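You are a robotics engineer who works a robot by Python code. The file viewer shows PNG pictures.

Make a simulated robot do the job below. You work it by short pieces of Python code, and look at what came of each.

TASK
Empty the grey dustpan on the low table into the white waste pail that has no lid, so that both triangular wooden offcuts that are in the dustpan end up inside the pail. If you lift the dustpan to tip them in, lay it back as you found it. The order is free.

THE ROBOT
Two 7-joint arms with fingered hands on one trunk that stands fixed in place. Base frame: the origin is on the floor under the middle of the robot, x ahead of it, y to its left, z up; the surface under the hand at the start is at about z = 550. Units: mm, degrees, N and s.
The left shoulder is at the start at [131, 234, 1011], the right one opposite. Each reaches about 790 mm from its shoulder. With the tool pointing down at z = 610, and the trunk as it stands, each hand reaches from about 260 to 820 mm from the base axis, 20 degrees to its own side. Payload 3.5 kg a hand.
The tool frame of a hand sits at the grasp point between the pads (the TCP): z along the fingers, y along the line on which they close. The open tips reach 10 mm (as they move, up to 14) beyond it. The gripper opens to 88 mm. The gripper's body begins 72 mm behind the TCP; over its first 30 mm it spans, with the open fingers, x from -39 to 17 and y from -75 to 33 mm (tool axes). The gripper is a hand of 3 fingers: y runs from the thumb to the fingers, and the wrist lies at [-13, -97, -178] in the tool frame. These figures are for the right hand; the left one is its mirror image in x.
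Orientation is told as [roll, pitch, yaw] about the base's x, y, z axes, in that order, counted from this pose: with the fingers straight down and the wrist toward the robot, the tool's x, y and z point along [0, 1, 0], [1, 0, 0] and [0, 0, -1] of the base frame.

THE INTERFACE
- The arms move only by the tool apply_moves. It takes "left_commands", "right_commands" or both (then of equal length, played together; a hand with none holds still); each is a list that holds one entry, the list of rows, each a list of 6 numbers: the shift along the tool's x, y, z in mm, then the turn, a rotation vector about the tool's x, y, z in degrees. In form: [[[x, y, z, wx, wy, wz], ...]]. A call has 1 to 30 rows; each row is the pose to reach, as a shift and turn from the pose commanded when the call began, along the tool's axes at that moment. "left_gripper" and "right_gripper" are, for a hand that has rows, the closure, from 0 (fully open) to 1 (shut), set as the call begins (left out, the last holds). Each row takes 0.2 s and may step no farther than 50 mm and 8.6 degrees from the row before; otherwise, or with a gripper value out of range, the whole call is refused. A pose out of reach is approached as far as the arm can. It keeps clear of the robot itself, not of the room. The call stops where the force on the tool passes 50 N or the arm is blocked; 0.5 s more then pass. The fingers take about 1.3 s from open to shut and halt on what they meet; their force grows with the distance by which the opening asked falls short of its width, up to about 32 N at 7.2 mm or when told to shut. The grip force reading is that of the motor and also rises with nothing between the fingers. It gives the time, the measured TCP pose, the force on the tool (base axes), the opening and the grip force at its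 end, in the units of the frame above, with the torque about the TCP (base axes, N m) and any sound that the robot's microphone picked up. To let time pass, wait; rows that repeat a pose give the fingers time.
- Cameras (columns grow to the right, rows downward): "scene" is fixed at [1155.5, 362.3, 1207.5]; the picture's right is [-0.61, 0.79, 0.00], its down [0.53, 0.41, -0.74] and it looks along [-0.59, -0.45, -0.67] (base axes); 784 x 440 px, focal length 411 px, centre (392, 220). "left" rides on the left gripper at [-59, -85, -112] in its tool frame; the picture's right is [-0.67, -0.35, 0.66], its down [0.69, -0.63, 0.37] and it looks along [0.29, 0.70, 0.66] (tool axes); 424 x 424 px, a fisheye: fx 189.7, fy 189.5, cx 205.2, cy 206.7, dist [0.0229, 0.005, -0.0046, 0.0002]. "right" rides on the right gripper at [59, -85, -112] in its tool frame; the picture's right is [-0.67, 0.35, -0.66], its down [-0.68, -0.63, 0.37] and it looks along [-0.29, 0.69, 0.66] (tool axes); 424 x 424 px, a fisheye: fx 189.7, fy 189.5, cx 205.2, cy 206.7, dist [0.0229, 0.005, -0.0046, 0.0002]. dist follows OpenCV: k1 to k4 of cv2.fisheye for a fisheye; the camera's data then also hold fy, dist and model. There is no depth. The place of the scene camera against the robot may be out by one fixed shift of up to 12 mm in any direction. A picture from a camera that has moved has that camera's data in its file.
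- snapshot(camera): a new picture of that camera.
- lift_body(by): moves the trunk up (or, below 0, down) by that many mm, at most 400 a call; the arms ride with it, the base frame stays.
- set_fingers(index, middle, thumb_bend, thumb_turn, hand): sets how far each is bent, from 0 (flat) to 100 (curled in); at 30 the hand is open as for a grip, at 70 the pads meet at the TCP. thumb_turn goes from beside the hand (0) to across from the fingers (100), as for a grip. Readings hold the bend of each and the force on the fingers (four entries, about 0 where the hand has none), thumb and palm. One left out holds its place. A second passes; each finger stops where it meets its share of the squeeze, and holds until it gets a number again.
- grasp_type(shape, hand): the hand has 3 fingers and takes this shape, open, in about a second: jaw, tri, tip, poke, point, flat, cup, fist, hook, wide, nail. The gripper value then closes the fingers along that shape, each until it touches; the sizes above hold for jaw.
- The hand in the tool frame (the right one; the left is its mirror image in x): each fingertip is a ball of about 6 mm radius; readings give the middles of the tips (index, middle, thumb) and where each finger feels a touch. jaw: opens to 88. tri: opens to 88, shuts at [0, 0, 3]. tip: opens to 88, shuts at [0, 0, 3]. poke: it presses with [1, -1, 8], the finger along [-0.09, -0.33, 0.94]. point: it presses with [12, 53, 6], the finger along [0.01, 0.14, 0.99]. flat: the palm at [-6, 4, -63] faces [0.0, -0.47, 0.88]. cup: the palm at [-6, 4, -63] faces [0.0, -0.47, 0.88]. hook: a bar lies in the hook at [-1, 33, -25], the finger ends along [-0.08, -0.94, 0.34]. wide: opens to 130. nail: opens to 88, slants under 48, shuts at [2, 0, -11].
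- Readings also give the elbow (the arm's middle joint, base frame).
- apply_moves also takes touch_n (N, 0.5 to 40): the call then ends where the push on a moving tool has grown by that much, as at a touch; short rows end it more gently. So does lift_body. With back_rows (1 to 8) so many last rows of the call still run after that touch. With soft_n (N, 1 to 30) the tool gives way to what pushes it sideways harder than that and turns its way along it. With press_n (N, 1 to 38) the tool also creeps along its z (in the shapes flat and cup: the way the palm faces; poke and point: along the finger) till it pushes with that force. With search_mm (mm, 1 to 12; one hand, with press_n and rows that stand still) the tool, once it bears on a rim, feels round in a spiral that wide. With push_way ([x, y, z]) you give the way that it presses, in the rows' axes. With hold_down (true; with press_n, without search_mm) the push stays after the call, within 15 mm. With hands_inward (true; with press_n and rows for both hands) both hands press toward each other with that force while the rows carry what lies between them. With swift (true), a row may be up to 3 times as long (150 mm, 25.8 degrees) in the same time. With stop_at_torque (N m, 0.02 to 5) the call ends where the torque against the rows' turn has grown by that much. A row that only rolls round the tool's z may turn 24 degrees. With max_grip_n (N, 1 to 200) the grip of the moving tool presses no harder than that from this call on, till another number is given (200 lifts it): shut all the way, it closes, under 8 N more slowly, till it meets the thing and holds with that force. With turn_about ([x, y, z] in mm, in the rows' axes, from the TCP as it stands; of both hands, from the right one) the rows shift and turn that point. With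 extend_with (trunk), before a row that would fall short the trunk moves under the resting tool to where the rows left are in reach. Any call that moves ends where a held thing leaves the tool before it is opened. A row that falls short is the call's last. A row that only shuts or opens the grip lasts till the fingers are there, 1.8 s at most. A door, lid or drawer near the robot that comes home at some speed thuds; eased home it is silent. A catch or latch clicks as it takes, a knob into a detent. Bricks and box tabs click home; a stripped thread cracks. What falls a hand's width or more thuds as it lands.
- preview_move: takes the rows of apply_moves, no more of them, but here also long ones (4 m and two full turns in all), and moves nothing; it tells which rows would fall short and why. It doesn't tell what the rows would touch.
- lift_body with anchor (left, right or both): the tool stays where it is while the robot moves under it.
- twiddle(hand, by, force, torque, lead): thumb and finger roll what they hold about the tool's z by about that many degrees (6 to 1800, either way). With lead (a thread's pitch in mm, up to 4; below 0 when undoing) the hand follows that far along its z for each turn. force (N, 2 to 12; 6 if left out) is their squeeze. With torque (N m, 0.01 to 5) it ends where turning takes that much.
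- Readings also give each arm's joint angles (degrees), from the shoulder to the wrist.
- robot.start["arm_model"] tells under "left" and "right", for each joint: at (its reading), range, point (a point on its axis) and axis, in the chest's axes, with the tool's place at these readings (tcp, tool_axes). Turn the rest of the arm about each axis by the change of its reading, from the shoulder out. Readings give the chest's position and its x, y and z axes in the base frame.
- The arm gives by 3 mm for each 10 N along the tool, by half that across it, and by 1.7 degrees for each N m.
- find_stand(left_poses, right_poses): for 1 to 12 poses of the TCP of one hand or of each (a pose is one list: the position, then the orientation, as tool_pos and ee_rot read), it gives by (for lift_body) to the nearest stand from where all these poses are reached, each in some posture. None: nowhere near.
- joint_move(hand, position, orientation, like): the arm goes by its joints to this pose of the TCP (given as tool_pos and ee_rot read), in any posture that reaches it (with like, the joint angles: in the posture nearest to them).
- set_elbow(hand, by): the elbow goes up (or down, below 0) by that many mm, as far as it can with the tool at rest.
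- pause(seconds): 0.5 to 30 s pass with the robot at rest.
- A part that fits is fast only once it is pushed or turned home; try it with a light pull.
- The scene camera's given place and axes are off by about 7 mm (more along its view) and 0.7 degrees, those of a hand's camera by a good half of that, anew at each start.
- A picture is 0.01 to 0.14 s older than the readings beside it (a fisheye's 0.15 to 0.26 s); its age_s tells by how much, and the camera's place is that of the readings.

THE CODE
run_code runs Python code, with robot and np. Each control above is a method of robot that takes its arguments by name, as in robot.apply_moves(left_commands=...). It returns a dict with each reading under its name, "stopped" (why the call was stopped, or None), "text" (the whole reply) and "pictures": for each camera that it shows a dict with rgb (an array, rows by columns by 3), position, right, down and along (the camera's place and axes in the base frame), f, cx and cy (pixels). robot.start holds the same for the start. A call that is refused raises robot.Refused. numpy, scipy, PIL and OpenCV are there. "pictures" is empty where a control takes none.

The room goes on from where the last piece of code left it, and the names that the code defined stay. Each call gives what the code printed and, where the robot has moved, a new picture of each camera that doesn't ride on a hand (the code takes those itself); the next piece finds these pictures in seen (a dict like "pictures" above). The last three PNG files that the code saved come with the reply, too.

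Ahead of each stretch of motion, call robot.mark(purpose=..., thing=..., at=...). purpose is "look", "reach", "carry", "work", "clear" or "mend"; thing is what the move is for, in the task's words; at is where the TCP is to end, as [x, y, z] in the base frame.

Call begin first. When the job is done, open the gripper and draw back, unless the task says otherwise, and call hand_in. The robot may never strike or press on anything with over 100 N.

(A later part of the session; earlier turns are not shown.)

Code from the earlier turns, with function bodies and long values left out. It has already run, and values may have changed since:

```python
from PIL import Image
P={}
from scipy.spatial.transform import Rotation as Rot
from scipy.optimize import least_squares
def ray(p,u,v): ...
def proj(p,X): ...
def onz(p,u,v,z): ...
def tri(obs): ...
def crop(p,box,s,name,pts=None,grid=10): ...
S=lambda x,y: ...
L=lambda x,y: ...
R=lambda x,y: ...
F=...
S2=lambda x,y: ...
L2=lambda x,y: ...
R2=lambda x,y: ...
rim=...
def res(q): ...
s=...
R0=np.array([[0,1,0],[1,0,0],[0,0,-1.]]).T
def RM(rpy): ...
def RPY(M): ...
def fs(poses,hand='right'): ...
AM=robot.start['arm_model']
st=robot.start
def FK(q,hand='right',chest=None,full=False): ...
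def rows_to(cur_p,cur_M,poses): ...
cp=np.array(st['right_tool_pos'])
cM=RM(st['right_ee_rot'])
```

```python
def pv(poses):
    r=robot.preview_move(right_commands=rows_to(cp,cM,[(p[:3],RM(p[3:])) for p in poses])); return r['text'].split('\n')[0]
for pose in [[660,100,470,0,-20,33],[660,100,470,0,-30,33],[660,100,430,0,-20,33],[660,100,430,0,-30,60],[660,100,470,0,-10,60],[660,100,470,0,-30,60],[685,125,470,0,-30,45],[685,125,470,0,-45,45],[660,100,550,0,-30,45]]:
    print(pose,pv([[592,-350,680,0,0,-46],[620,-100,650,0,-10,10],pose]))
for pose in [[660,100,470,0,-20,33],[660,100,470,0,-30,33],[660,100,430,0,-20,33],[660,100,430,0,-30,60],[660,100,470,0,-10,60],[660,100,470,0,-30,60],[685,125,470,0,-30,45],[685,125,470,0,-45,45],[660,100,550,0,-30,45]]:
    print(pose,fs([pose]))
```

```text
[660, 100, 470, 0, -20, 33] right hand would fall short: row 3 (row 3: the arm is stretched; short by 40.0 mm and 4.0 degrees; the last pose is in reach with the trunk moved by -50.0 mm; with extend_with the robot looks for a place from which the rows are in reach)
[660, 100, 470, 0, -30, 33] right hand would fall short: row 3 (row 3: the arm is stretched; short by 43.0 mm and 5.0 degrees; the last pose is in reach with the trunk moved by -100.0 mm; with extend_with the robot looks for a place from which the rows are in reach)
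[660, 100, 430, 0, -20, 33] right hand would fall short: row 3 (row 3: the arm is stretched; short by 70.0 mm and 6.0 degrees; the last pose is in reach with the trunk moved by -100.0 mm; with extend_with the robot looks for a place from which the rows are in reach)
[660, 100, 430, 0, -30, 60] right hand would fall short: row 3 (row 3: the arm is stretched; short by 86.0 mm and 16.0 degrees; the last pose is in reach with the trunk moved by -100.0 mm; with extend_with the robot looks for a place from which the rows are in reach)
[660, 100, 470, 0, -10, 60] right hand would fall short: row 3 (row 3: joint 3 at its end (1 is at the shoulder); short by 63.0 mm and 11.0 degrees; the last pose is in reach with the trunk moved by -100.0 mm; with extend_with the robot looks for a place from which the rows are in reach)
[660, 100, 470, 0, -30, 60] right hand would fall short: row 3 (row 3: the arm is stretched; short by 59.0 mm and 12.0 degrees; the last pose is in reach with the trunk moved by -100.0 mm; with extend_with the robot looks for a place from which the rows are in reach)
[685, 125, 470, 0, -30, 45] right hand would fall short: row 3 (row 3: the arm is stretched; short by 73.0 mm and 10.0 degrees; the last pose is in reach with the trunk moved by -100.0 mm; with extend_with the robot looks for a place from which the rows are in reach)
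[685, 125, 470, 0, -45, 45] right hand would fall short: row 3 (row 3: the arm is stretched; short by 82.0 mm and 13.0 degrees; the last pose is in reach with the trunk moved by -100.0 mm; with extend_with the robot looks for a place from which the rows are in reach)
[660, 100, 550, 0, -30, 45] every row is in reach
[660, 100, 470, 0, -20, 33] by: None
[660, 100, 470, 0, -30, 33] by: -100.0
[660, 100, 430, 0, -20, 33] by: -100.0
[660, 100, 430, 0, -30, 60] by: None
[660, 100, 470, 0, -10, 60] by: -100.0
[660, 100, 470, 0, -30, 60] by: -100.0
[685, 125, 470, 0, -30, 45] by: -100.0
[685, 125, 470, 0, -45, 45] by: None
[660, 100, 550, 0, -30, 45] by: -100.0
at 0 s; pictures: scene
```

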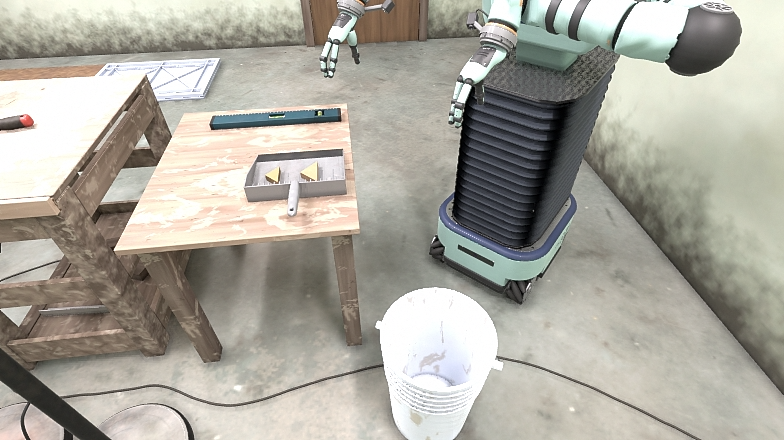

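```python
robot.mark(purpose='reach',thing='larger triangular wooden offcut in the dustpan',at=[454,-329,709])
r=robot.lift_body(by=-100); print(r['text']); last=r
Q={c:robot.snapshot(camera=c)['pictures'][c] for c in ['left','right','scene']}
Image.fromarray(Q['left']['rgb']).resize((1060,1060),Image.LANCZOS).save('b.png')
Image.fromarray(Q['right']['rgb']).resize((1060,1060),Image.LANCZOS).save('c.png')
```

```text
time_s: 1.8
left_tool_pos: [504.9, 38.3, 733.4]
left_ee_rot: [-0.1, -0.2, -0.1]
left_wrist_force: [-0.2, -0.6, 0.0]
left_torque: [0.02, 0.02, -0.02]
left_grip_width: 87.7
left_grip_force: 0.1
left_shape: jaw
left_bend: [30.0, 30.0, 30.0, 97.0]
left_finger forces: [0.0, 0.0, 0.0, 0.0, 0.0, 0.0]
left_fingertips: [[-4.7, 49.2, 1.4], [9.4, 49.4, 2.6], [-0.1, -50.0, 0.8]]
left_joint angles: [132.4, 54.1, -84.9, 134.6, 101.8, -110.1, 147.1]
left_elbow: [461.8, 327.5, 970.4]
right_tool_pos: [455.0, -330.0, 695.2]
right_ee_rot: [-0.1, 1.8, -0.1]
right_wrist_force: [0.1, 0.8, -0.8]
right_torque: [0.04, 0.01, -0.02]
right_grip_width: 87.7
right_grip_force: 0.1
right_shape: jaw
right_bend: [30.0, 30.0, 30.0, 97.0]
right_finger forces: [0.0, 0.0, 0.0, 0.0, 0.0, 0.0]
right_fingertips: [[5.5, 48.9, 1.3], [-8.9, 50.1, 3.4], [0.1, -49.5, 1.8]]
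right_joint angles: [-39.9, 93.0, 66.9, 144.7, 82.7, -70.4, 79.8]
right_elbow: [154.5, -536.2, 924.0]
trunk travel left (down, up): [0.0, 455.0]
chest position: [129.1, -0.8, 882.6]
chest axes: [[0.8554, 0.0007, -0.5179], [-0.0001, 1.0, 0.0013], [0.5179, -0.001, 0.8554]]
at 2 s; pictures: scene, b.png, c.png
```

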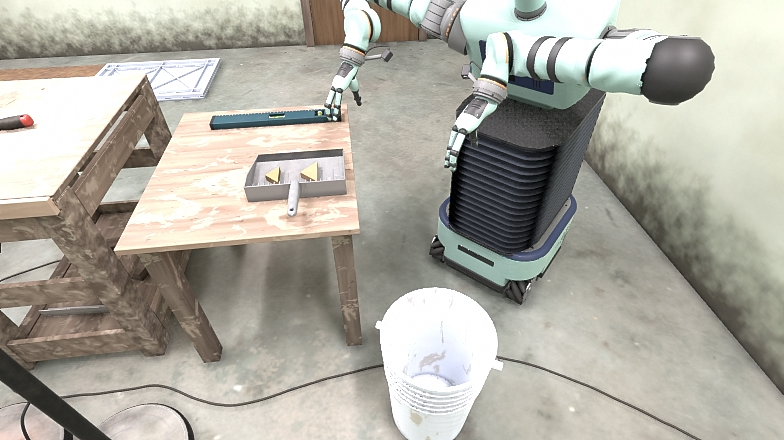

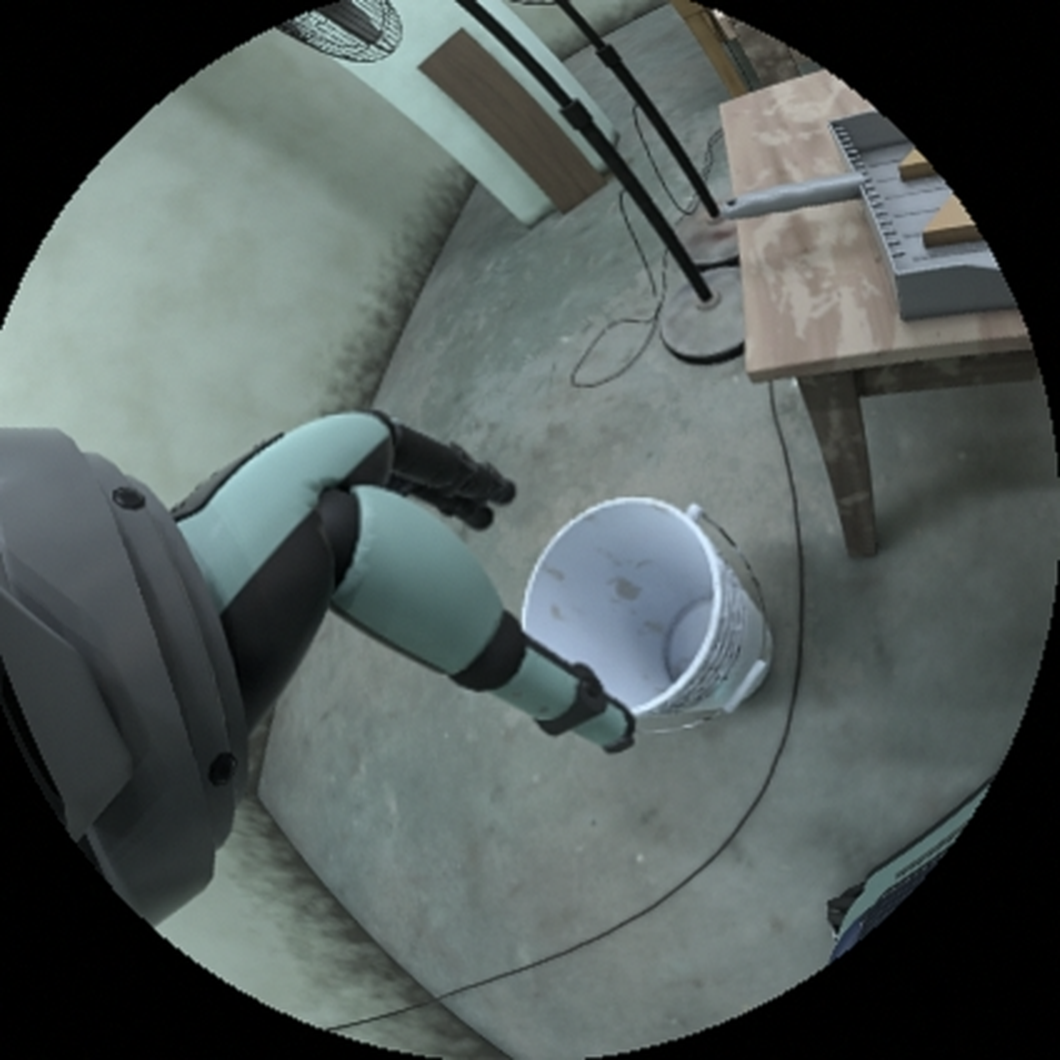

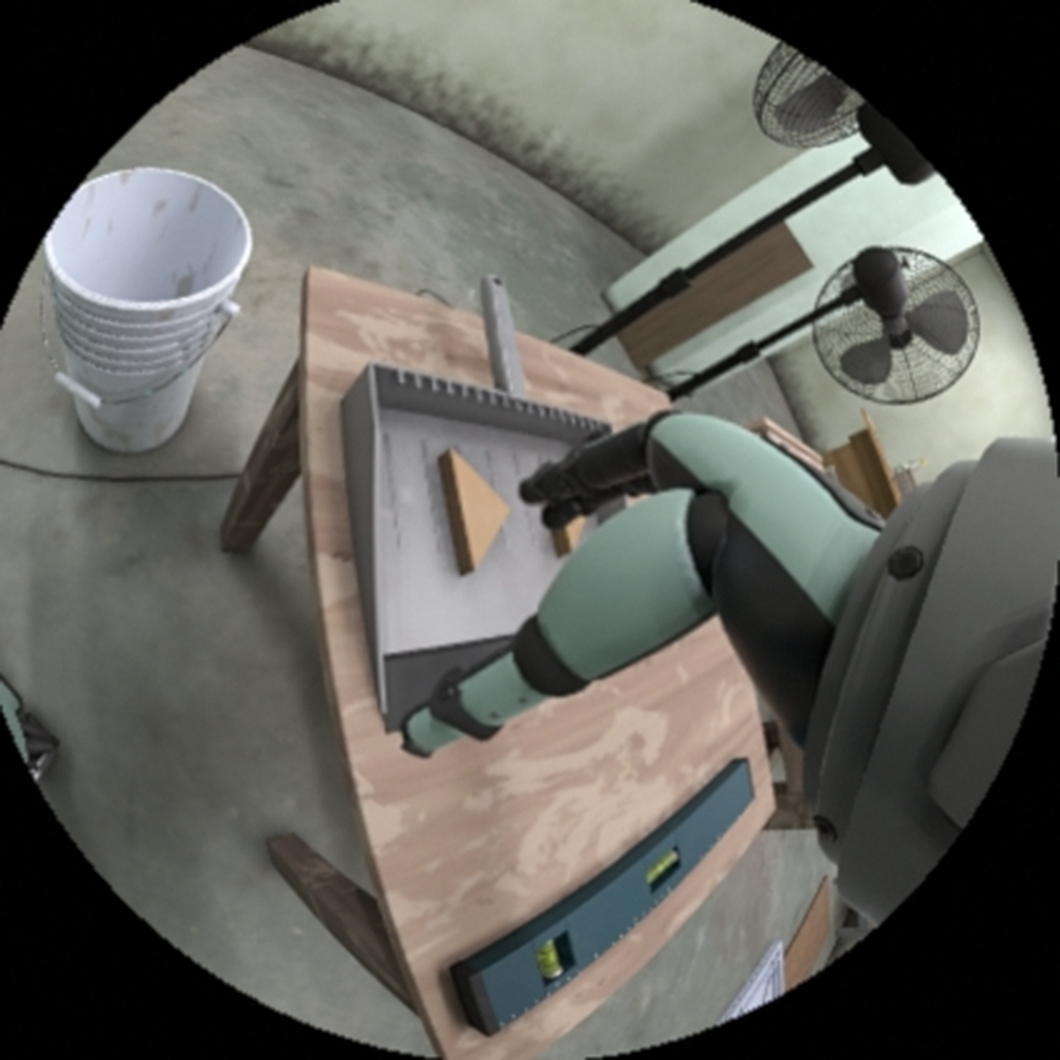

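```python
cp=np.array(last['right_tool_pos']);cM=RM(last['right_ee_rot'])
chest=(np.array(last['chest position']),np.array(last['chest axes']).T)
pre=[[590,-345,650,0,0,-46],[590,-345,570,0,0,-46],[590,-345,660,0,0,-46]]
print(pv(pre))
for mid,pose in [([630,-100,650,0,-10,5],[670,110,450,0,-20,33]),([630,-100,650,0,-10,5],[675,115,430,0,-15,30]),([650,-100,650,0,-10,0],[680,120,430,0,-20,25]),([650,-100,650,0,-10,0],[680,120,430,0,-10,35]),([650,-100,650,0,-10,0],[680,120,410,0,-20,35]),([650,-100,650,0,-10,0],[680,120,430,15,-15,0])]:
    print(pose,pv(pre+[mid,[660,40,580]+pose[3:],pose]))
```

```text
every row is in reach
[670, 110, 450, 0, -20, 33] right hand would fall short: row 4, 5, 6 (row 4: joint 1, 2 at its end (1 is at the shoulder); short by 71.0 mm and 14.0 degrees; another posture of the arm reaches the last pose; with extend_with the robot looks for a place from which the rows are in reach)
[675, 115, 430, 0, -15, 30] right hand would fall short: row 4, 5, 6 (row 4: joint 1, 2 at its end (1 is at the shoulder); short by 71.0 mm and 14.0 degrees; another posture of the arm reaches the last pose; with extend_with the robot looks for a place from which the rows are in reach)
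[680, 120, 430, 0, -20, 25] right hand would fall short: row 4, 5, 6 (row 4: joint 1, 2 at its end (1 is at the shoulder); short by 92.0 mm and 17.0 degrees; another posture of the arm reaches the last pose; with extend_with the robot looks for a place from which the rows are in reach)
[680, 120, 430, 0, -10, 35] right hand would fall short: row 4, 5, 6 (row 4: joint 1, 2 at its end (1 is at the shoulder); short by 92.0 mm and 17.0 degrees; another posture of the arm reaches the last pose; with extend_with the robot looks for a place from which the rows are in reach)
[680, 120, 410, 0, -20, 35] right hand would fall short: row 4, 5, 6 (row 4: joint 1, 2 at its end (1 is at the shoulder); short by 92.0 mm and 17.0 degrees; another posture of the arm reaches the last pose; with extend_with the robot looks for a place from which the rows are in reach)
[680, 120, 430, 15, -15, 0] right hand would fall short: row 4, 5, 6 (row 4: joint 1, 2 at its end (1 is at the shoulder); short by 92.0 mm and 17.0 degrees; another posture of the arm reaches the last pose; with extend_with the robot looks for a place from which the rows are in reach)
at 2 s; pictures: scene
```

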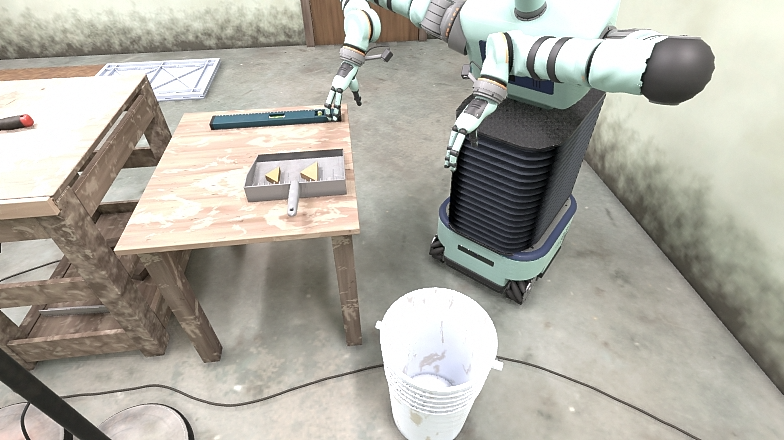

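```python
print(FK(last['right_joint angles'],chest=chest)[0],cp)
def IK(p,M,q0,hand='right',w=0.02,ch=None):
    ch=ch or chest
    rg=np.array(AM[hand]['range'])
    def f(q):
        pp,MM=FK(q,hand,ch)
        return np.r_[pp-p,5*Rot.from_matrix(MM@M.T).as_rotvec(degrees=True),w*(q-q0)]
    s=least_squares(f,np.clip(q0,rg[:,0]+3.1,rg[:,1]-3.1),bounds=(rg[:,0]+3,rg[:,1]-3))
    return s.x,np.linalg.norm(s.fun[:6])
rng=np.random.default_rng(0)
rg=np.array(AM['right']['range'])
for pose in [[590,-345,650,0,0,-46],[590,-345,570,0,0,-46],[680,120,430,0,-15,30]]:
    print(pose); sol=[]
    for i in range(40):
        q,e=IK(np.array(pose[:3]),RM(pose[3:]),rng.uniform(rg[:,0],rg[:,1]),w=0.002)
        if e<1: sol.append(q)
    for q in sorted(sol,key=lambda q:q[0]):
        print('  ',q,FK(q,chest=chest,full=True)[2][3])
```

```text
[ 452.9 -328.4  700.6] [ 455.  -330.   695.2]
[590, -345, 650, 0, 0, -46]
   [-63.  129.2  81.  113.4  83.3 -92.1 137.3] [ 327.9 -475.9  933.9]
   [ -27.3  137.2   38.5  114.6 -136.1   74.3  -82.3] [ 341.4 -439.3  997.5]
   [-18.6 144.   25.8 115.1  85.6 -65.  140.1] [ 348.1 -412.  1024.8]
   [-18.6 144.   25.8 115.1  85.6 -65.  140.1] [ 348.1 -412.  1024.8]
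   [  50.7   45.8    0.   120.4   85.7 -161.   134.1] [ 318.3 -418.4  665.3]
   [  50.7   45.8    0.   120.4   85.7 -161.   134.1] [ 318.3 -418.4  665.3]
   [  51.3   55.7   -6.6  120.5  141.9  150.8 -169. ] [ 317.5 -451.7  701.3]
   [  52.1   59.9   -9.7  120.5  149.7  146.2 -160.8] [ 317.7 -463.7  718.7]
   [  53.9   66.4  -15.2  120.7  161.   138.8 -149. ] [ 318.6 -479.1  747.2]
   [  53.9   66.4  -15.2  120.7  161.   138.8 -149. ] [ 318.6 -479.1  747.2]
   [ 54.1  20.3  15.5 120.7  94.2 161.  140.7] [ 328.2 -305.7  609.4]
   [  57.9    8.6   23.4  120.9   33.7 -148.2   79.2] [ 336.2 -245.2  605.1]
   [  60.7   77.3  -28.1  121.1   87.  -125.6  138.3] [ 322.1 -496.8  802.4]
   [  63.8   -2.8   33.   121.3   12.2 -133.9   56.3] [ 346.4 -183.4  617. ]
   [ 81.9 -20.   57.2 122.2  94.5 106.5 134.9] [368.3 -85.5 679.6]
   [  83.4   88.8  -59.   122.2   85.5 -108.   139.7] [ 330.8 -499.9  878.3]
   [  83.8   88.9  -59.5  122.3   85.5 -107.8  139.7] [ 330.9 -499.8  879.1]
   [  84.1   88.9  -59.8  122.3   85.5 -107.7  139.8] [ 331.  -499.7  879.8]
   [  90.6   90.1  -67.9  122.5 -161.   104.7 -105.9] [ 333.  -497.9  892.7]
   [  90.6   90.1  -67.9  122.5 -161.   104.7 -105.9] [ 333.  -497.9  892.7]
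   [  90.6   90.1  -67.9  122.5   84.9 -104.7  140.1] [ 333.  -497.9  892.7]
   [ 101.    91.1  -80.4  122.7   84.1 -100.6  140.5] [ 336.1 -494.3  910.7]
   [ 110.5   91.4  -91.8  122.7 -155.8   97.   -98.1] [ 339.  -490.1  925.7]
   [ 130.7   89.6 -116.2  122.4 -151.    89.1  -90.3] [ 346.2 -477.5  958.7]
   [ 137.3   88.1 -124.4  122.1 -149.1   85.9  -87.4] [ 349.3 -471.2  971.1]
   [ 152.1   81.7 -144.   121.4   79.2  -75.9  144.4] [ 359.9 -447.  1007.7]
   [152.1  -5.8 144.  121.4 113.6  32.7 115.1] [420.  -60.6 982.1]
   [152.1  -5.8 144.  121.4 113.6  32.7 115.1] [420.  -60.6 982.1]
   [152.1  -5.8 144.  121.4 -49.7 -32.7 -48.3] [420.  -60.7 982.2]
[590, -345, 570, 0, 0, -46]
   [ -43.5  144.    41.1  109.1 -144.    67.4  -68.5] [ 377.  -420.4  960.6]
   [ -43.5  144.    41.1  109.1 -144.    67.4  -68.5] [ 377.  -420.4  960.6]
   [ -43.5  144.    41.1  109.1 -144.    67.4  -68.5] [ 377.  -420.4  960.6]
   [ -43.5  144.    41.1  109.1 -144.    67.4  -68.5] [ 377.  -420.4  960.6]
   [-43.5 144.   41.1 109.1  72.9 -67.4 148.3] [ 377.  -420.4  960.6]
   [-43.5 144.   41.1 109.1  72.9 -67.4 148.3] [ 377.  -420.4  960.6]
   [-43.5 144.   41.1 109.1  72.9 -67.4 148.3] [ 377.  -420.4  960.6]
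   [ 45.2  14.2  15.  116.  117.2 128.7 169. ] [ 278.9 -287.1  582.1]
   [ 45.3  13.8  15.3 116.  117.  128.5 168.7] [ 279.1 -285.1  581.8]
   [  47.    60.8  -19.6  116.1  161.   123.4 -137.9] [ 297.2 -469.2  709.4]
   [  47.    60.8  -19.6  116.1  161.   123.4 -137.9] [ 297.2 -469.2  709.4]
   [  47.    60.8  -19.6  116.1  161.   123.4 -137.9] [ 297.2 -469.2  709.4]
   [  48.1    5.    21.9  116.2   18.5 -123.1   68.2] [ 284.6 -240.1  579.9]
   [  53.4   -5.7   31.8  116.5    5.1 -114.    52. ] [ 296.  -182.9  589.9]
   [ 54.4  -7.3  33.4 116.5 109.6 112.5 155.9] [ 298.1 -174.5  592.6]
   [  54.5   71.6  -33.5  116.6   70.  -114.4  134. ] [ 312.9 -489.1  762.9]
   [  56.2   -9.8   36.3  116.7    0.  -109.9   45.6] [ 301.8 -160.8  597.8]
   [  59.1  -13.2   40.5  116.8   -4.1 -106.2   40.2] [ 307.4 -142.5  606.5]
   [  60.1  -14.2   42.   116.9   -5.5 -105.    38.4] [ 309.4 -136.7  609.6]
   [ 67.  -20.   51.6 117.2 -12.8 -97.3  28.2] [ 321.9 -104.2  631.9]
   [ 67.  -20.   51.6 117.2 -12.8 -97.3  28.2] [ 321.9 -104.2  631.9]
   [ 67.  -20.   51.6 117.2 -12.8 -97.3  28.2] [ 321.9 -104.2  631.9]
   [ 67.  -20.   51.6 117.2 -12.8 -97.3  28.2] [ 321.9 -104.2  631.9]
   [ 67.  -20.   51.6 117.2 -12.8 -97.3  28.2] [ 321.9 -104.2  631.9]
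   [ 67.  -20.   51.6 117.2 108.   97.3 149. ] [ 322.  -104.2  632. ]
   [ 96.8  84.9 -89.6 117.9  70.5 -91.6 144.7] [ 356.8 -484.   881.9]
   [ 107.6   84.3 -103.   117.8 -161.    87.1  -84.2] [ 366.  -476.1  902.4]
   [ 124.9   80.6 -125.2  117.3   68.5  -78.6  150.5] [ 383.6 -455.4  938.3]
   [127.3 -20.  128.4 117.2 -35.9 -47.8 -31.1] [414.8 -32.7 845.6]
   [ 132.6   77.  -135.8  117.    67.7  -73.4  153. ] [ 394.1 -439.8  957.6]
   [134.5 -13.9 138.5 116.9 -34.8 -39.8 -43.6] [428.7 -46.2 884.7]
   [ 138.2   73.1 -144.   116.7 -150.9   68.5  -62.1] [ 403.6 -423.1  973.9]
   [ 138.2   73.1 -144.   116.7 -150.9   68.5  -62.1] [ 403.6 -423.1  973.9]
   [ 138.2   73.1 -144.   116.7 -150.9   68.5  -62.1] [ 403.6 -423.1  973.9]
   [138.2  -9.6 144.  116.6 129.5  35.1 109.3] [436.4 -58.3 907.8]
[680, 120, 430, 0, -15, 30]
   [ 64.9 -15.5  -2.   51.4  -1.5 -37.6   8.6] [ 323.  -104.4  632.5]
   [ 64.9 -17.4   2.   51.4  -2.6 -37.2   4.9] [319.6 -97.7 634.4]
   [ 65.2 -20.    7.9  51.4  -4.  -36.5  -0.5] [315.3 -88.1 637.9]
   [ 65.2 -20.    7.9  51.4  -4.  -36.5  -0.5] [315.3 -88.1 637.9]
   [ 65.2 -20.    7.9  51.4  -4.  -36.5  -0.5] [315.3 -88.1 637.9]
   [ 65.2 -20.    7.9  51.4 157.3  36.4 160.8] [315.3 -88.1 637.9]
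   [ 66.4  -7.6 -18.6  51.5   3.2 -39.2  24.4] [ 341.4 -132.5  630.2]
   [ 67.4  -5.  -24.1  51.6   4.8 -39.6  29.6] [ 348.8 -141.3  631.5]
   [ 67.7  -4.5 -25.2  51.6   5.1 -39.7  30.7] [ 350.3 -143.   632. ]
   [ 72.1   2.5 -41.4  51.9   9.8 -40.2  46.3] [ 374.8 -165.1  643.2]
   [ 72.5   2.9 -42.4  52.   10.1 -40.2  47.3] [ 376.4 -166.3  644.2]
   [ 72.9   3.3 -43.6  52.   10.5 -40.2  48.4] [ 378.2 -167.5  645.4]
   [ 94.   12.5 -92.   52.6  20.7 -37.1  94.2] [ 443.6 -177.   721.4]
   [ 95.5  12.4 -95.1  52.6  21.2 -36.7  97.2] [ 446.3 -174.6  727.1]
   [ 105.6    9.3 -117.    52.4   23.1  -33.5  118.9] [ 457.6 -149.2  764.8]
at 2 s; pictures: none, as the robot has not moved
```

```python
q0=np.array(last['right_joint angles'])
for like in [[62,78,-30,121,87,-125,138],[84,89,-60,122,85,-108,140]]:
    q1,e=IK(np.array([588,-345,665]),RM([0,0,-46]),np.array(like,float),w=0.01); print(q1,e)
    for t in np.linspace(0,1,7):
        p,M,pts=FK(q0+(q1-q0)*t,chest=chest,full=True); print('  ',p,RPY(M),pts[3])
crop(Q['right'],(115,95,255,305),6,'c.png')
```

```text
[  63.2   79.8  -29.1  122.    90.4 -125.9  139.4] 0.00022953766212413472
   [ 452.9 -328.4  700.6] [-0.1  1.6 -0.1] [ 155.8 -536.8  925.4]
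   [ 467.9 -355.   689.7] [  2.    2.6 -12.4] [ 160.  -541.   894.4]
   [ 484.3 -369.9  675.6] [  3.9   4.4 -22.8] [ 175.6 -542.   863.4]
   [ 504.1 -373.4  661.8] [  4.6   6.2 -31.2] [ 202.2 -538.8  836.4]
   [ 528.2 -367.9  652.7] [  3.9   6.7 -37.6] [ 238.1 -530.6  817.7]
   [ 556.4 -357.   652.4] [  2.1   4.9 -42.5] [ 279.8 -517.4  810.7]
   [ 588. -345.  665.] [  0.  -0. -46.] [ 323.1 -499.4  817.5]
[  85.6   90.2  -59.1  123.1   88.3 -109.2  139.7] 0.00016650562385686987
   [ 452.9 -328.4  700.6] [-0.1  1.6 -0.1] [ 155.8 -536.8  925.4]
   [ 469.  -336.4  681.9] [  4.2   3.8 -10.1] [ 171.2 -540.6  894.3]
   [ 488.3 -336.5  663.7] [  6.6   6.6 -18.4] [ 197.1 -540.2  869.6]
   [ 510.5 -332.5  649.8] [  6.9   8.7 -25.6] [ 230.3 -535.3  855.1]
   [ 535.  -329.3  643.4] [  5.2   8.8 -32.3] [ 266.4 -526.4  853. ]
   [ 561.2 -332.2  647.5] [  2.4   6.  -39.1] [ 300.6 -514.4  864.1]
   [ 588. -345.  665.] [  0.  -0. -46.] [ 328.3 -500.8  887.4]
at 2 s; pictures: c.png
```

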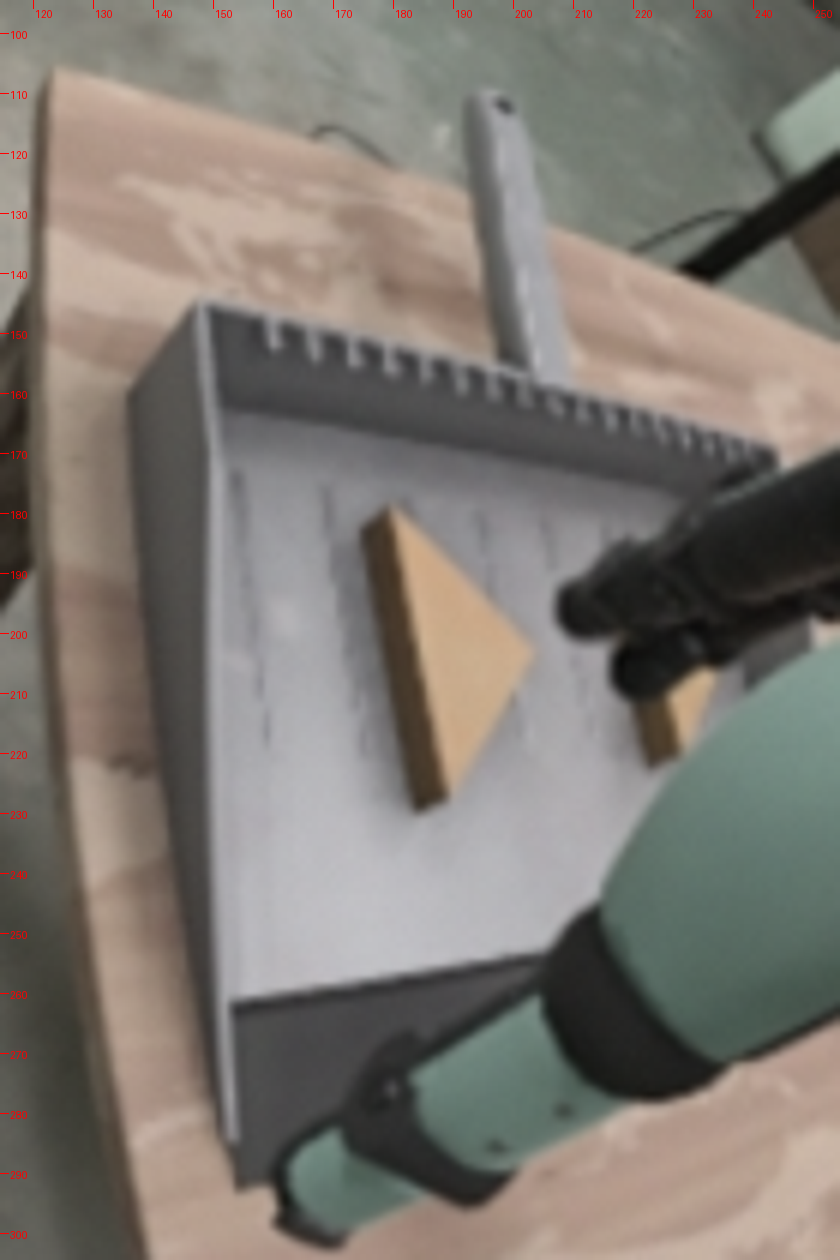

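```python
robot.mark(purpose='reach',thing='larger triangular wooden offcut in the dustpan',at=[590,-347,660])
r=robot.joint_move(hand='right',position=[590,-347,660],orientation=[0,0,-46],like=[66,82,-34,122,90,-123,139]); print(r['text']); last=r
Q2={c:robot.snapshot(camera=c)['pictures'][c] for c in ['left','right','scene']}
Image.fromarray(Q2['right']['rgb']).resize((1060,1060),Image.LANCZOS).save('c.png')
```

```text
time_s: 5.4
left_tool_pos: [506.5, 39.6, 733.1]
left_ee_rot: [0.1, 0.2, 0.1]
left_wrist_force: [-1.1, 0.1, -0.4]
left_torque: [0.02, 0.02, 0.0]
left_grip_width: 87.7
left_grip_force: 0.1
left_shape: jaw
left_bend: [30.0, 30.0, 30.0, 97.0]
left_finger forces: [0.0, 0.0, 0.1, 0.0, 0.0, 0.0]
left_fingertips: [[-4.7, 49.2, 1.4], [9.4, 49.4, 2.6], [-0.1, -50.0, 0.8]]
left_joint angles: [132.8, 54.1, -85.6, 134.5, 101.4, -109.3, 146.8]
left_elbow: [459.9, 327.5, 971.6]
right_tool_pos: [589.0, -346.6, 660.9]
right_ee_rot: [0.0, 0.1, -46.2]
right_wrist_force: [-1.0, -0.3, 0.1]
right_torque: [0.03, -0.03, 0.02]
right_grip_width: 87.7
right_grip_force: 0.1
right_shape: jaw
right_bend: [30.0, 30.0, 30.0, 97.0]
right_finger forces: [0.1, 0.1, 0.0, 0.0, 0.0, 0.1]
right_fingertips: [[5.5, 48.9, 1.3], [-8.9, 50.1, 3.4], [0.1, -49.5, 1.8]]
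right_joint angles: [64.7, 82.2, -32.0, 122.6, 90.0, -122.8, 139.4]
right_elbow: [320.7, -500.6, 828.9]
trunk travel left (down, up): [0.0, 455.0]
chest position: [130.2, -1.6, 882.1]
chest axes: [[0.8549, 0.0005, -0.5187], [0.0, 1.0, 0.0009], [0.5187, -0.0008, 0.8549]]
at 5 s; pictures: scene, c.png
```

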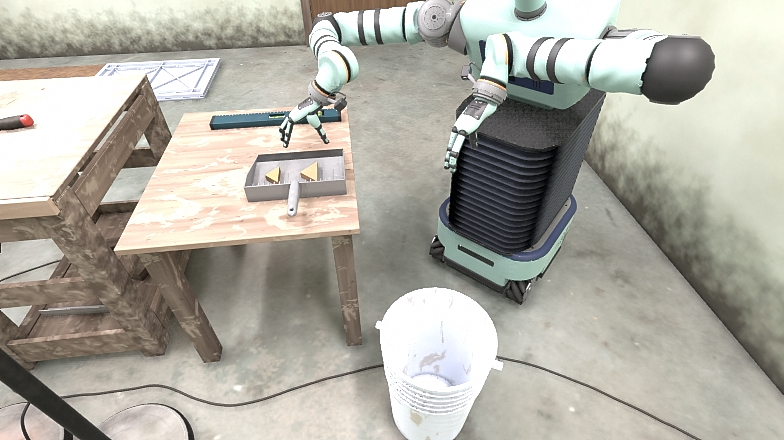

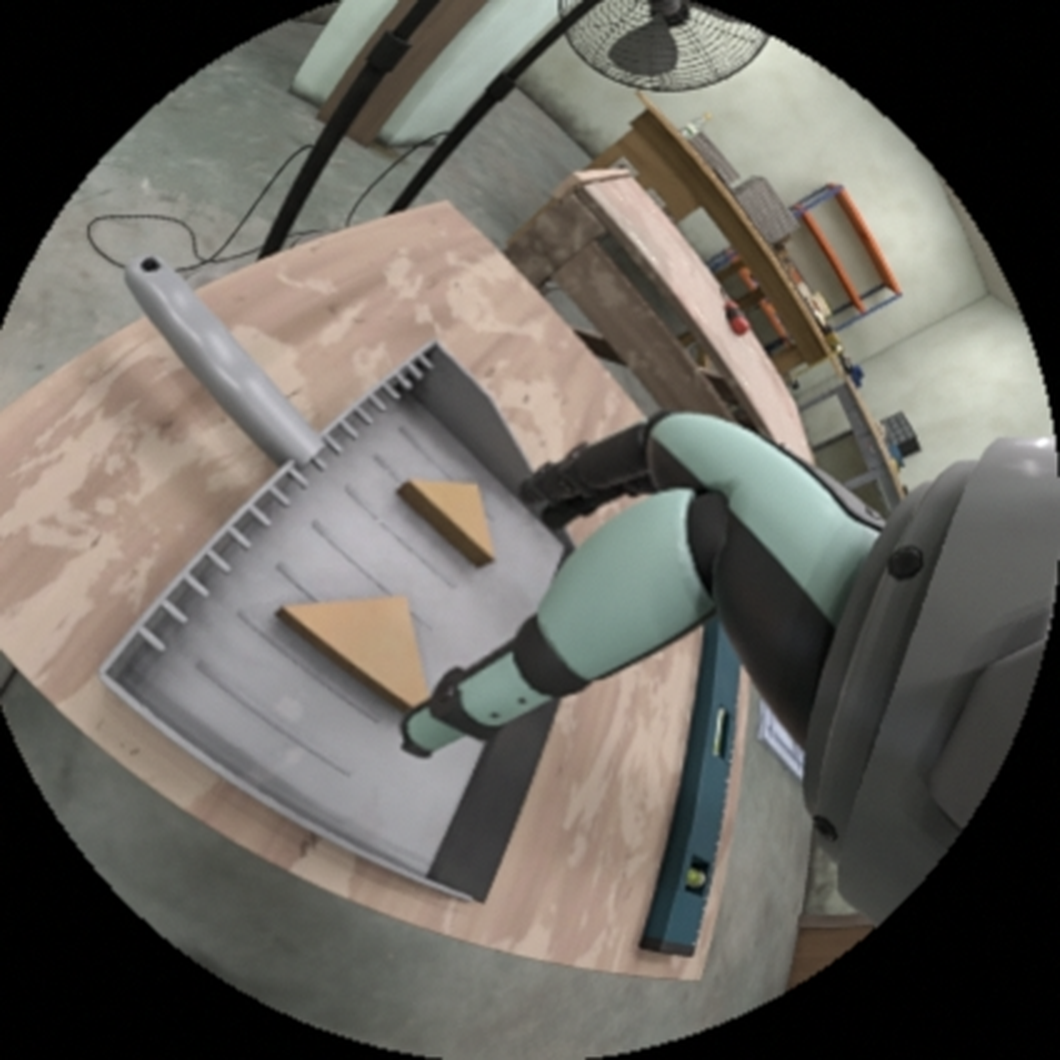

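```python
cp=np.array(last['right_tool_pos']);cM=RM(last['right_ee_rot'])
tips=[cp+cM@np.array(t) for t in last['right_fingertips']]
crop(Q2['right'],(100,180,240,310),9,'a.png',pts=tips)
crop(Q2['right'],(30,70,200,290),6,'b.png')
crop(Q2['scene'],(265,95,355,165),12,'c.png',pts=tips)
```

```text
at 5 s; pictures: a.png, b.png, c.png
```

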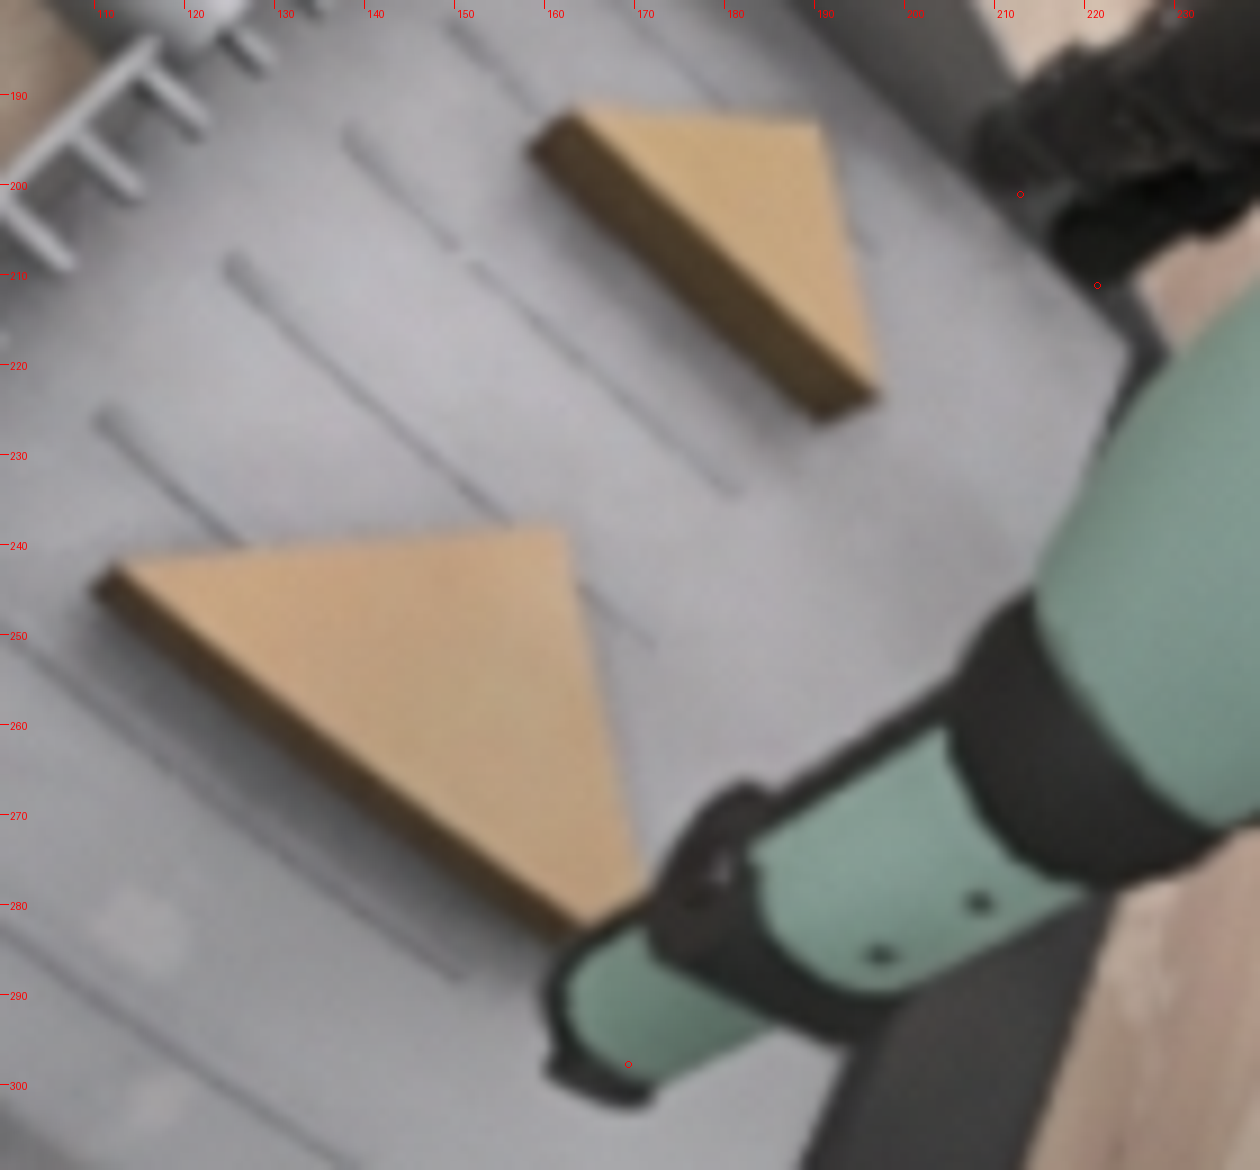

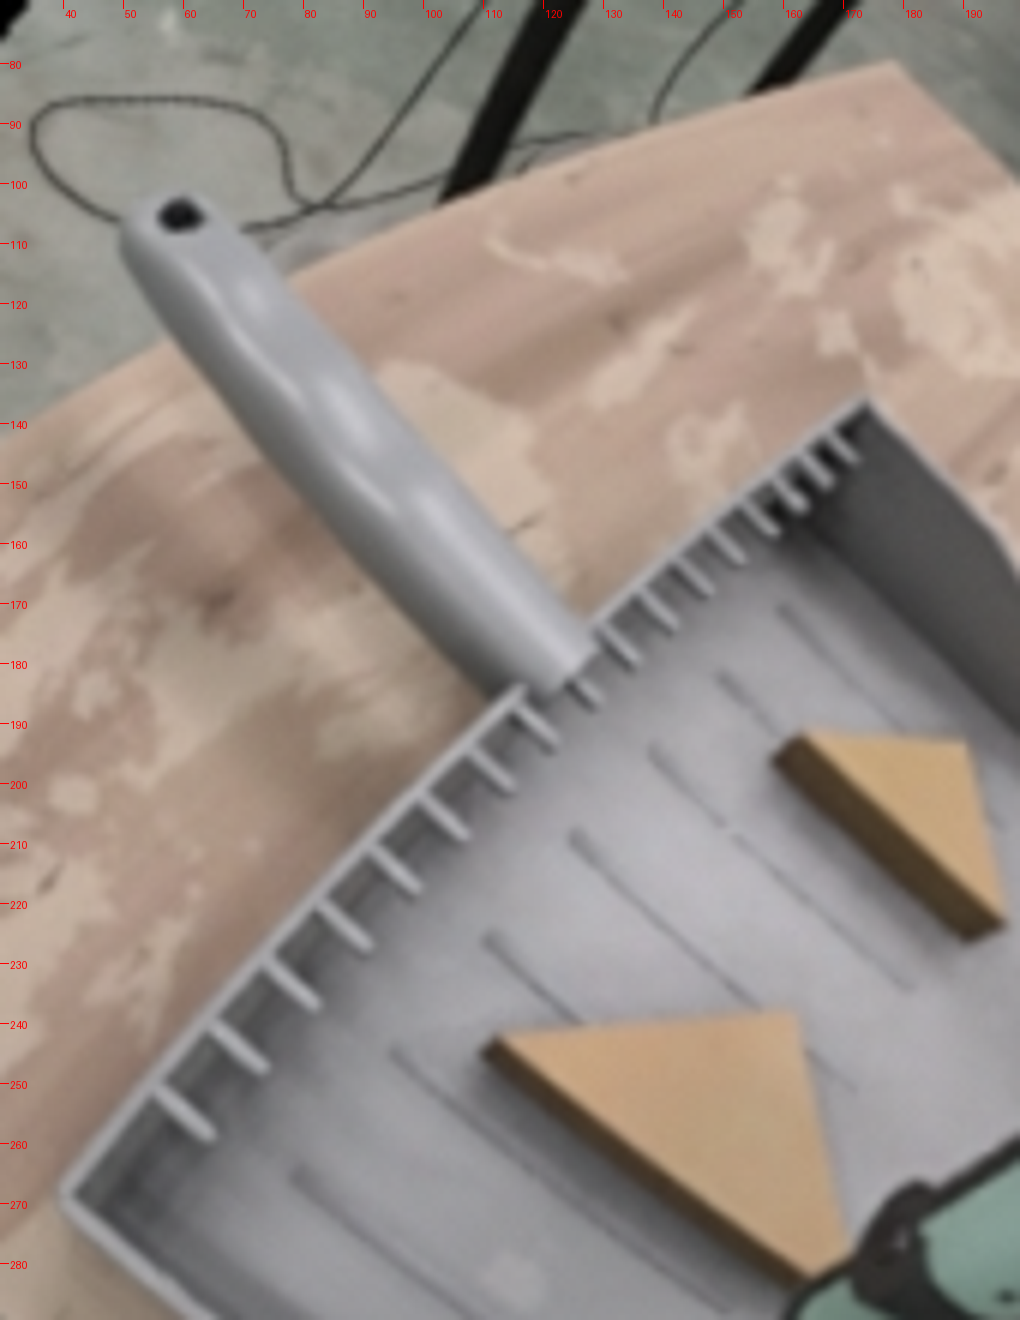

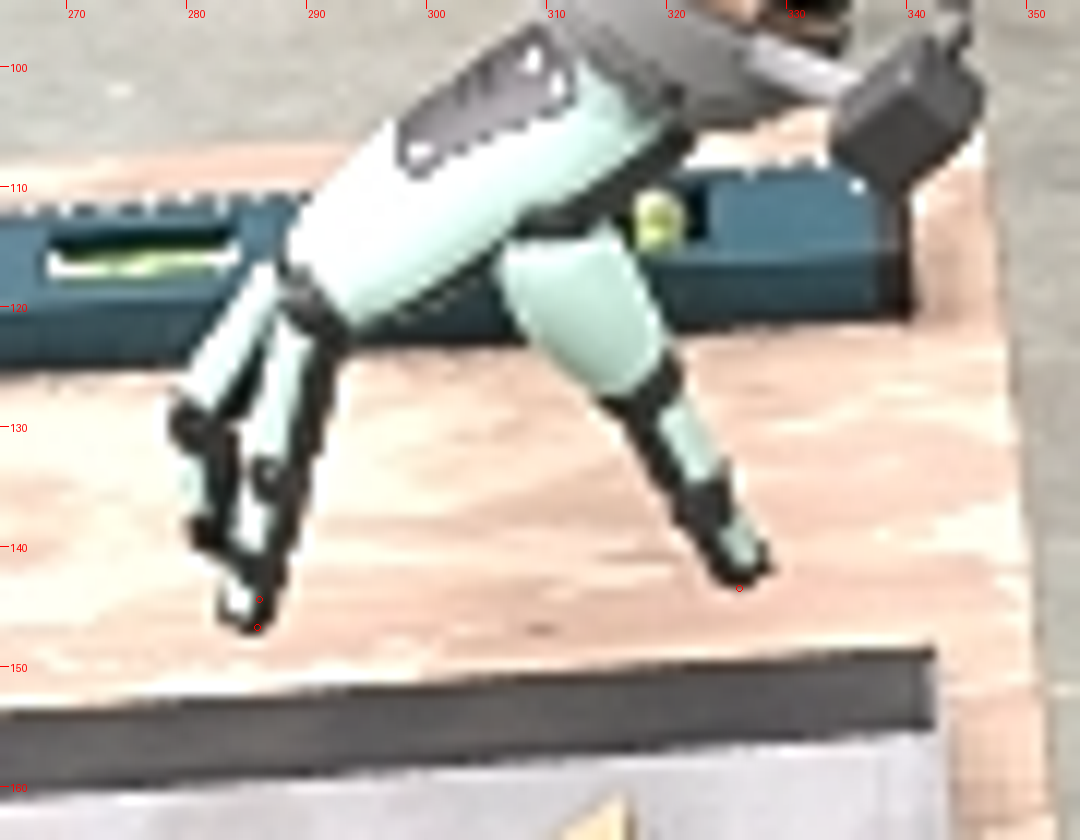

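```python
def uv(box,s): return lambda x,y:(box[0]+x/s-.5,box[1]+y/s-.5)
uS=uv((230,135),9);uL=uv((290,50),9);uR=uv((95,130),8);uR1=uv((115,95),6);uA=uv((100,180),9);uB=uv((30,70),6);uC=uv((265,95),12)
OB=[] # (name, cam, pic, (u,v), sigma)
def add(n,cam,p,q,s=0.6): OB.append((n,cam,p,np.array(q),s))
for k,o in F.items():
    for p,u,v in o:
        cam='scene' if p is P['scene'] else 'left' if p is P['left'] else 'right'
        add(k,cam,p,(u,v),2 if k=='handle root top' else 0.6)
for k,q in {'hole':(503,104),'table near corner':(53,67),'back top near':(201,302),'back bot near':(127,398),'lip near':(238,1192),'big apex':(538,652),'big back':(391,505),'big front':(449,799),'big back bot':(361,531),'big front bot':(416,815)}.items(): add(k,'right',Q['right'],uR1(*q))
for k,q in {'big apex':(567,524),'big back':(112,562),'big back bot':(87,592),'small apex':(822,121),'small back':(570,104),'small front':(882,400),'small back bot':(524,150),'small front bot':(820,428)}.items(): add(k,'right',Q2['right'],uA(*q))
for k,q in {'hole':(180,215),'back top near':(64,1197),'back top far':(868,398),'table far corner':(893,58)}.items(): add(k,'right',Q2['right'],uB(*q))
add('lip near','right',Q2['right'],(485/2.5-.5,903/2.5-.5),1)
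add('table far corner','scene',P['scene'],(114.5,249),1); add('table far corner','left',P['left'],uL(72,100))
for k,q in {'big back bot':(413,622),'big front bot':(460,928),'small back bot':(698,660),'small front bot':(745,868)}.items(): add(k,'right',P['right'],uR(*q))
for k,q in {'big back bot':(740,731),'big front bot':(1037,692),'small back bot':(683,479),'small front bot':(889,446)}.items(): add(k,'left',P['left'],uL(*q))
KN={'ti':tips[0],'tm':tips[1],'tt':tips[2]}
add('ti','right',Q2['right'],uA(1015,148),0.8);add('tm','right',Q2['right'],uA(1094,243),0.8);add('tt','right',Q2['right'],uA(605,1035),2.5)
add('ti','scene',Q2['scene'],uC(246,606),0.8);add('tt','scene',Q2['scene'],uC(738,560),0.8)
def corr(p,c):
    A=np.array([p['right'],p['down'],p['along']]).T
    q=dict(p); q['position']=p['position']+A@c[:3]
    B=A@Rot.from_rotvec(np.radians(c[3:])).as_matrix()
    q['right'],q['down'],q['along']=B.T; return q
def BA():
    global CC,XX
    names=sorted({o[0] for o in OB if o[0] not in KN})
    X0=[tri([(o[2],*o[3]) for o in OB if o[0]==n])[0] for n in names]
    cams=['scene','left','right']; sg={'scene':[8]*3+[.5]*3,'left':[3]*3+[.35]*3,'right':[3]*3+[.35]*3}
    def f(x):
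        C={c:x[6*i:6*i+6] for i,c in enumerate(cams)}
        X={n:x[18+3*i:21+3*i] for i,n in enumerate(names)}; X.update(KN)
        r=[(proj(corr(p,C[c]),X[n])-q)/s for n,c,p,q,s in OB]
        return np.r_[np.concatenate(r),np.concatenate([C[c]/np.array(sg[c]) for c in cams])]
    s=least_squares(f,np.r_[np.zeros(18),np.concatenate(X0)],loss='soft_l1')
    CC={c:s.x[6*i:6*i+6] for i,c in enumerate(cams)}
    XX={n:s.x[18+3*i:21+3*i] for i,n in enumerate(names)}
    cov=np.linalg.inv(s.jac.T@s.jac); sd=np.sqrt(np.diag(cov))
    print(CC); print('rms',np.sqrt(np.mean(s.fun**2)))
    for i,n in enumerate(names): print(n,XX[n],sd[18+3*i:21+3*i])
    for i,o in enumerate(OB):
        e=s.fun[2*i:2*i+2]
        if np.abs(e).max()>1.8: print('out',o[0],o[1],e)
BA()
```

```text
{'scene': array([-1.4,  0.4,  5.2, -0.3, -0. ,  0.3]), 'left': array([-1.7,  2.9, -0. , -0. , -0.3,  0.1]), 'right': array([ 0.8,  3.6,  1.3, -0.4, -0. ,  0.1])}
rms 0.45278151496513747
back bot near [ 583.5 -229.2  551.6] [1.3 1.2 1.7]
back top far [ 754.  -401.4  598.5] [1.6 1.9 1.9]
back top near [ 584.7 -230.2  597.9] [1.  1.1 1.5]
big apex [ 608.4 -368.9  572.3] [0.9 1.2 1.7]
big back [ 608.3 -305.6  572.2] [0.9 1.1 1.6]
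big back bot [ 608.  -306.1  555.2] [1.1 1.1 2. ]
big front [ 545.6 -368.5  572.7] [1.2 1.2 1.8]
big front bot [ 545.  -368.2  556.8] [2.  1.7 3.4]
handle root top [ 666.3 -316.7  602.8] [3.7 3.8 4.5]
hole [ 749.  -235.4  611.3] [1.6 1.4 1.6]
lip near [ 432.4 -381.4  549.4] [1.1 1.2 2. ]
small apex [ 672.  -432.5  572.8] [1.2 1.8 2. ]
small back [ 672.2 -383.4  571.4] [1.3 1.6 2.1]
small back bot [ 672.6 -384.5  554.2] [2.1 2.4 3.7]
small front [ 623.5 -432.2  571.7] [1.  1.8 2. ]
small front bot [ 624.1 -433.   554.2] [1.4 2.4 3. ]
table far corner [1035.2 -498.8  554.3] [3.4 3.2 3. ]
table near corner [ 658.9 -121.4  550.5] [1.8 1.7 2.2]
at 5 s; pictures: none, as the robot has not moved
```

```python
pre=[[592.5,-350.4,570,0,0,-45.4],[592.5,-350.4,650,0,0,-45.4]]
for mid,pose in [([630,-100,650,0,-10,5],[675,115,430,0,-15,30]),([650,-100,650,0,-10,0],[682,122,430,0,-15,25]),([650,-100,650,0,-10,0],[682,122,410,0,-15,25]),([650,-100,650,0,-10,0],[682,122,420,0,-5,25]),([650,-100,650,0,-10,0],[682,122,420,10,-15,10])]:
    print(pose,pv(pre+[mid,[670,60,560]+pose[3:],pose]))
    print(pose,pv(pre+[mid,[670,60,560]+pose[3:],pose,[670,60,560]+pose[3:],mid,[659,-417,650,0,0,-45.6],[659,-417,570,0,0,-45.6]]))
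# refit pail with corrected cameras
camof=lambda p:'scene' if p is P['scene'] else 'left' if p is P['left'] else 'right'
rim2=[(corr(p,CC[camof(p)]),u,v) for p,u,v in rim]
s=least_squares(lambda q:[np.hypot(*(onz(*o,q[2])[:2]-q[:2]))-q[3] for o in rim2],[680,120,400,130]); print(s.x,s.fun)
```

```text
[675, 115, 430, 0, -15, 30] every row is in reach
[675, 115, 430, 0, -15, 30] every row is in reach
[682, 122, 430, 0, -15, 25] every row is in reach
[682, 122, 430, 0, -15, 25] every row is in reach
[682, 122, 410, 0, -15, 25] every row is in reach
[682, 122, 410, 0, -15, 25] every row is in reach
[682, 122, 420, 0, -5, 25] right hand would fall short: row 4, 5 (row 4: the arm would meet the other arm; short by 20.0 mm and 3.0 degrees; another posture of the arm reaches the last pose; with extend_with the robot looks for a place from which the rows are in reach)
[682, 122, 420, 0, -5, 25] right hand would fall short: row 4, 5, 6 (row 4: the arm would meet the other arm; short by 20.0 mm and 3.0 degrees; another posture of the arm reaches the last pose; with extend_with the robot looks for a place from which the rows are in reach)
[682, 122, 420, 10, -15, 10] every row is in reach
[682, 122, 420, 10, -15, 10] every row is in reach
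[689.9 127.6 389.4 132.2] [ 0.7 -1.  -1.4 -1.   0.2  0.2 -0.2 -2.   0.6  0.2  0.5  0.7  1.4 -1.   2.  -0.1  1.4 -0.8  0.6  1.5 -0.5 -1.8 -0.3 -0.   0.9  1.1 -2.1]
at 5 s; pictures: scene
```

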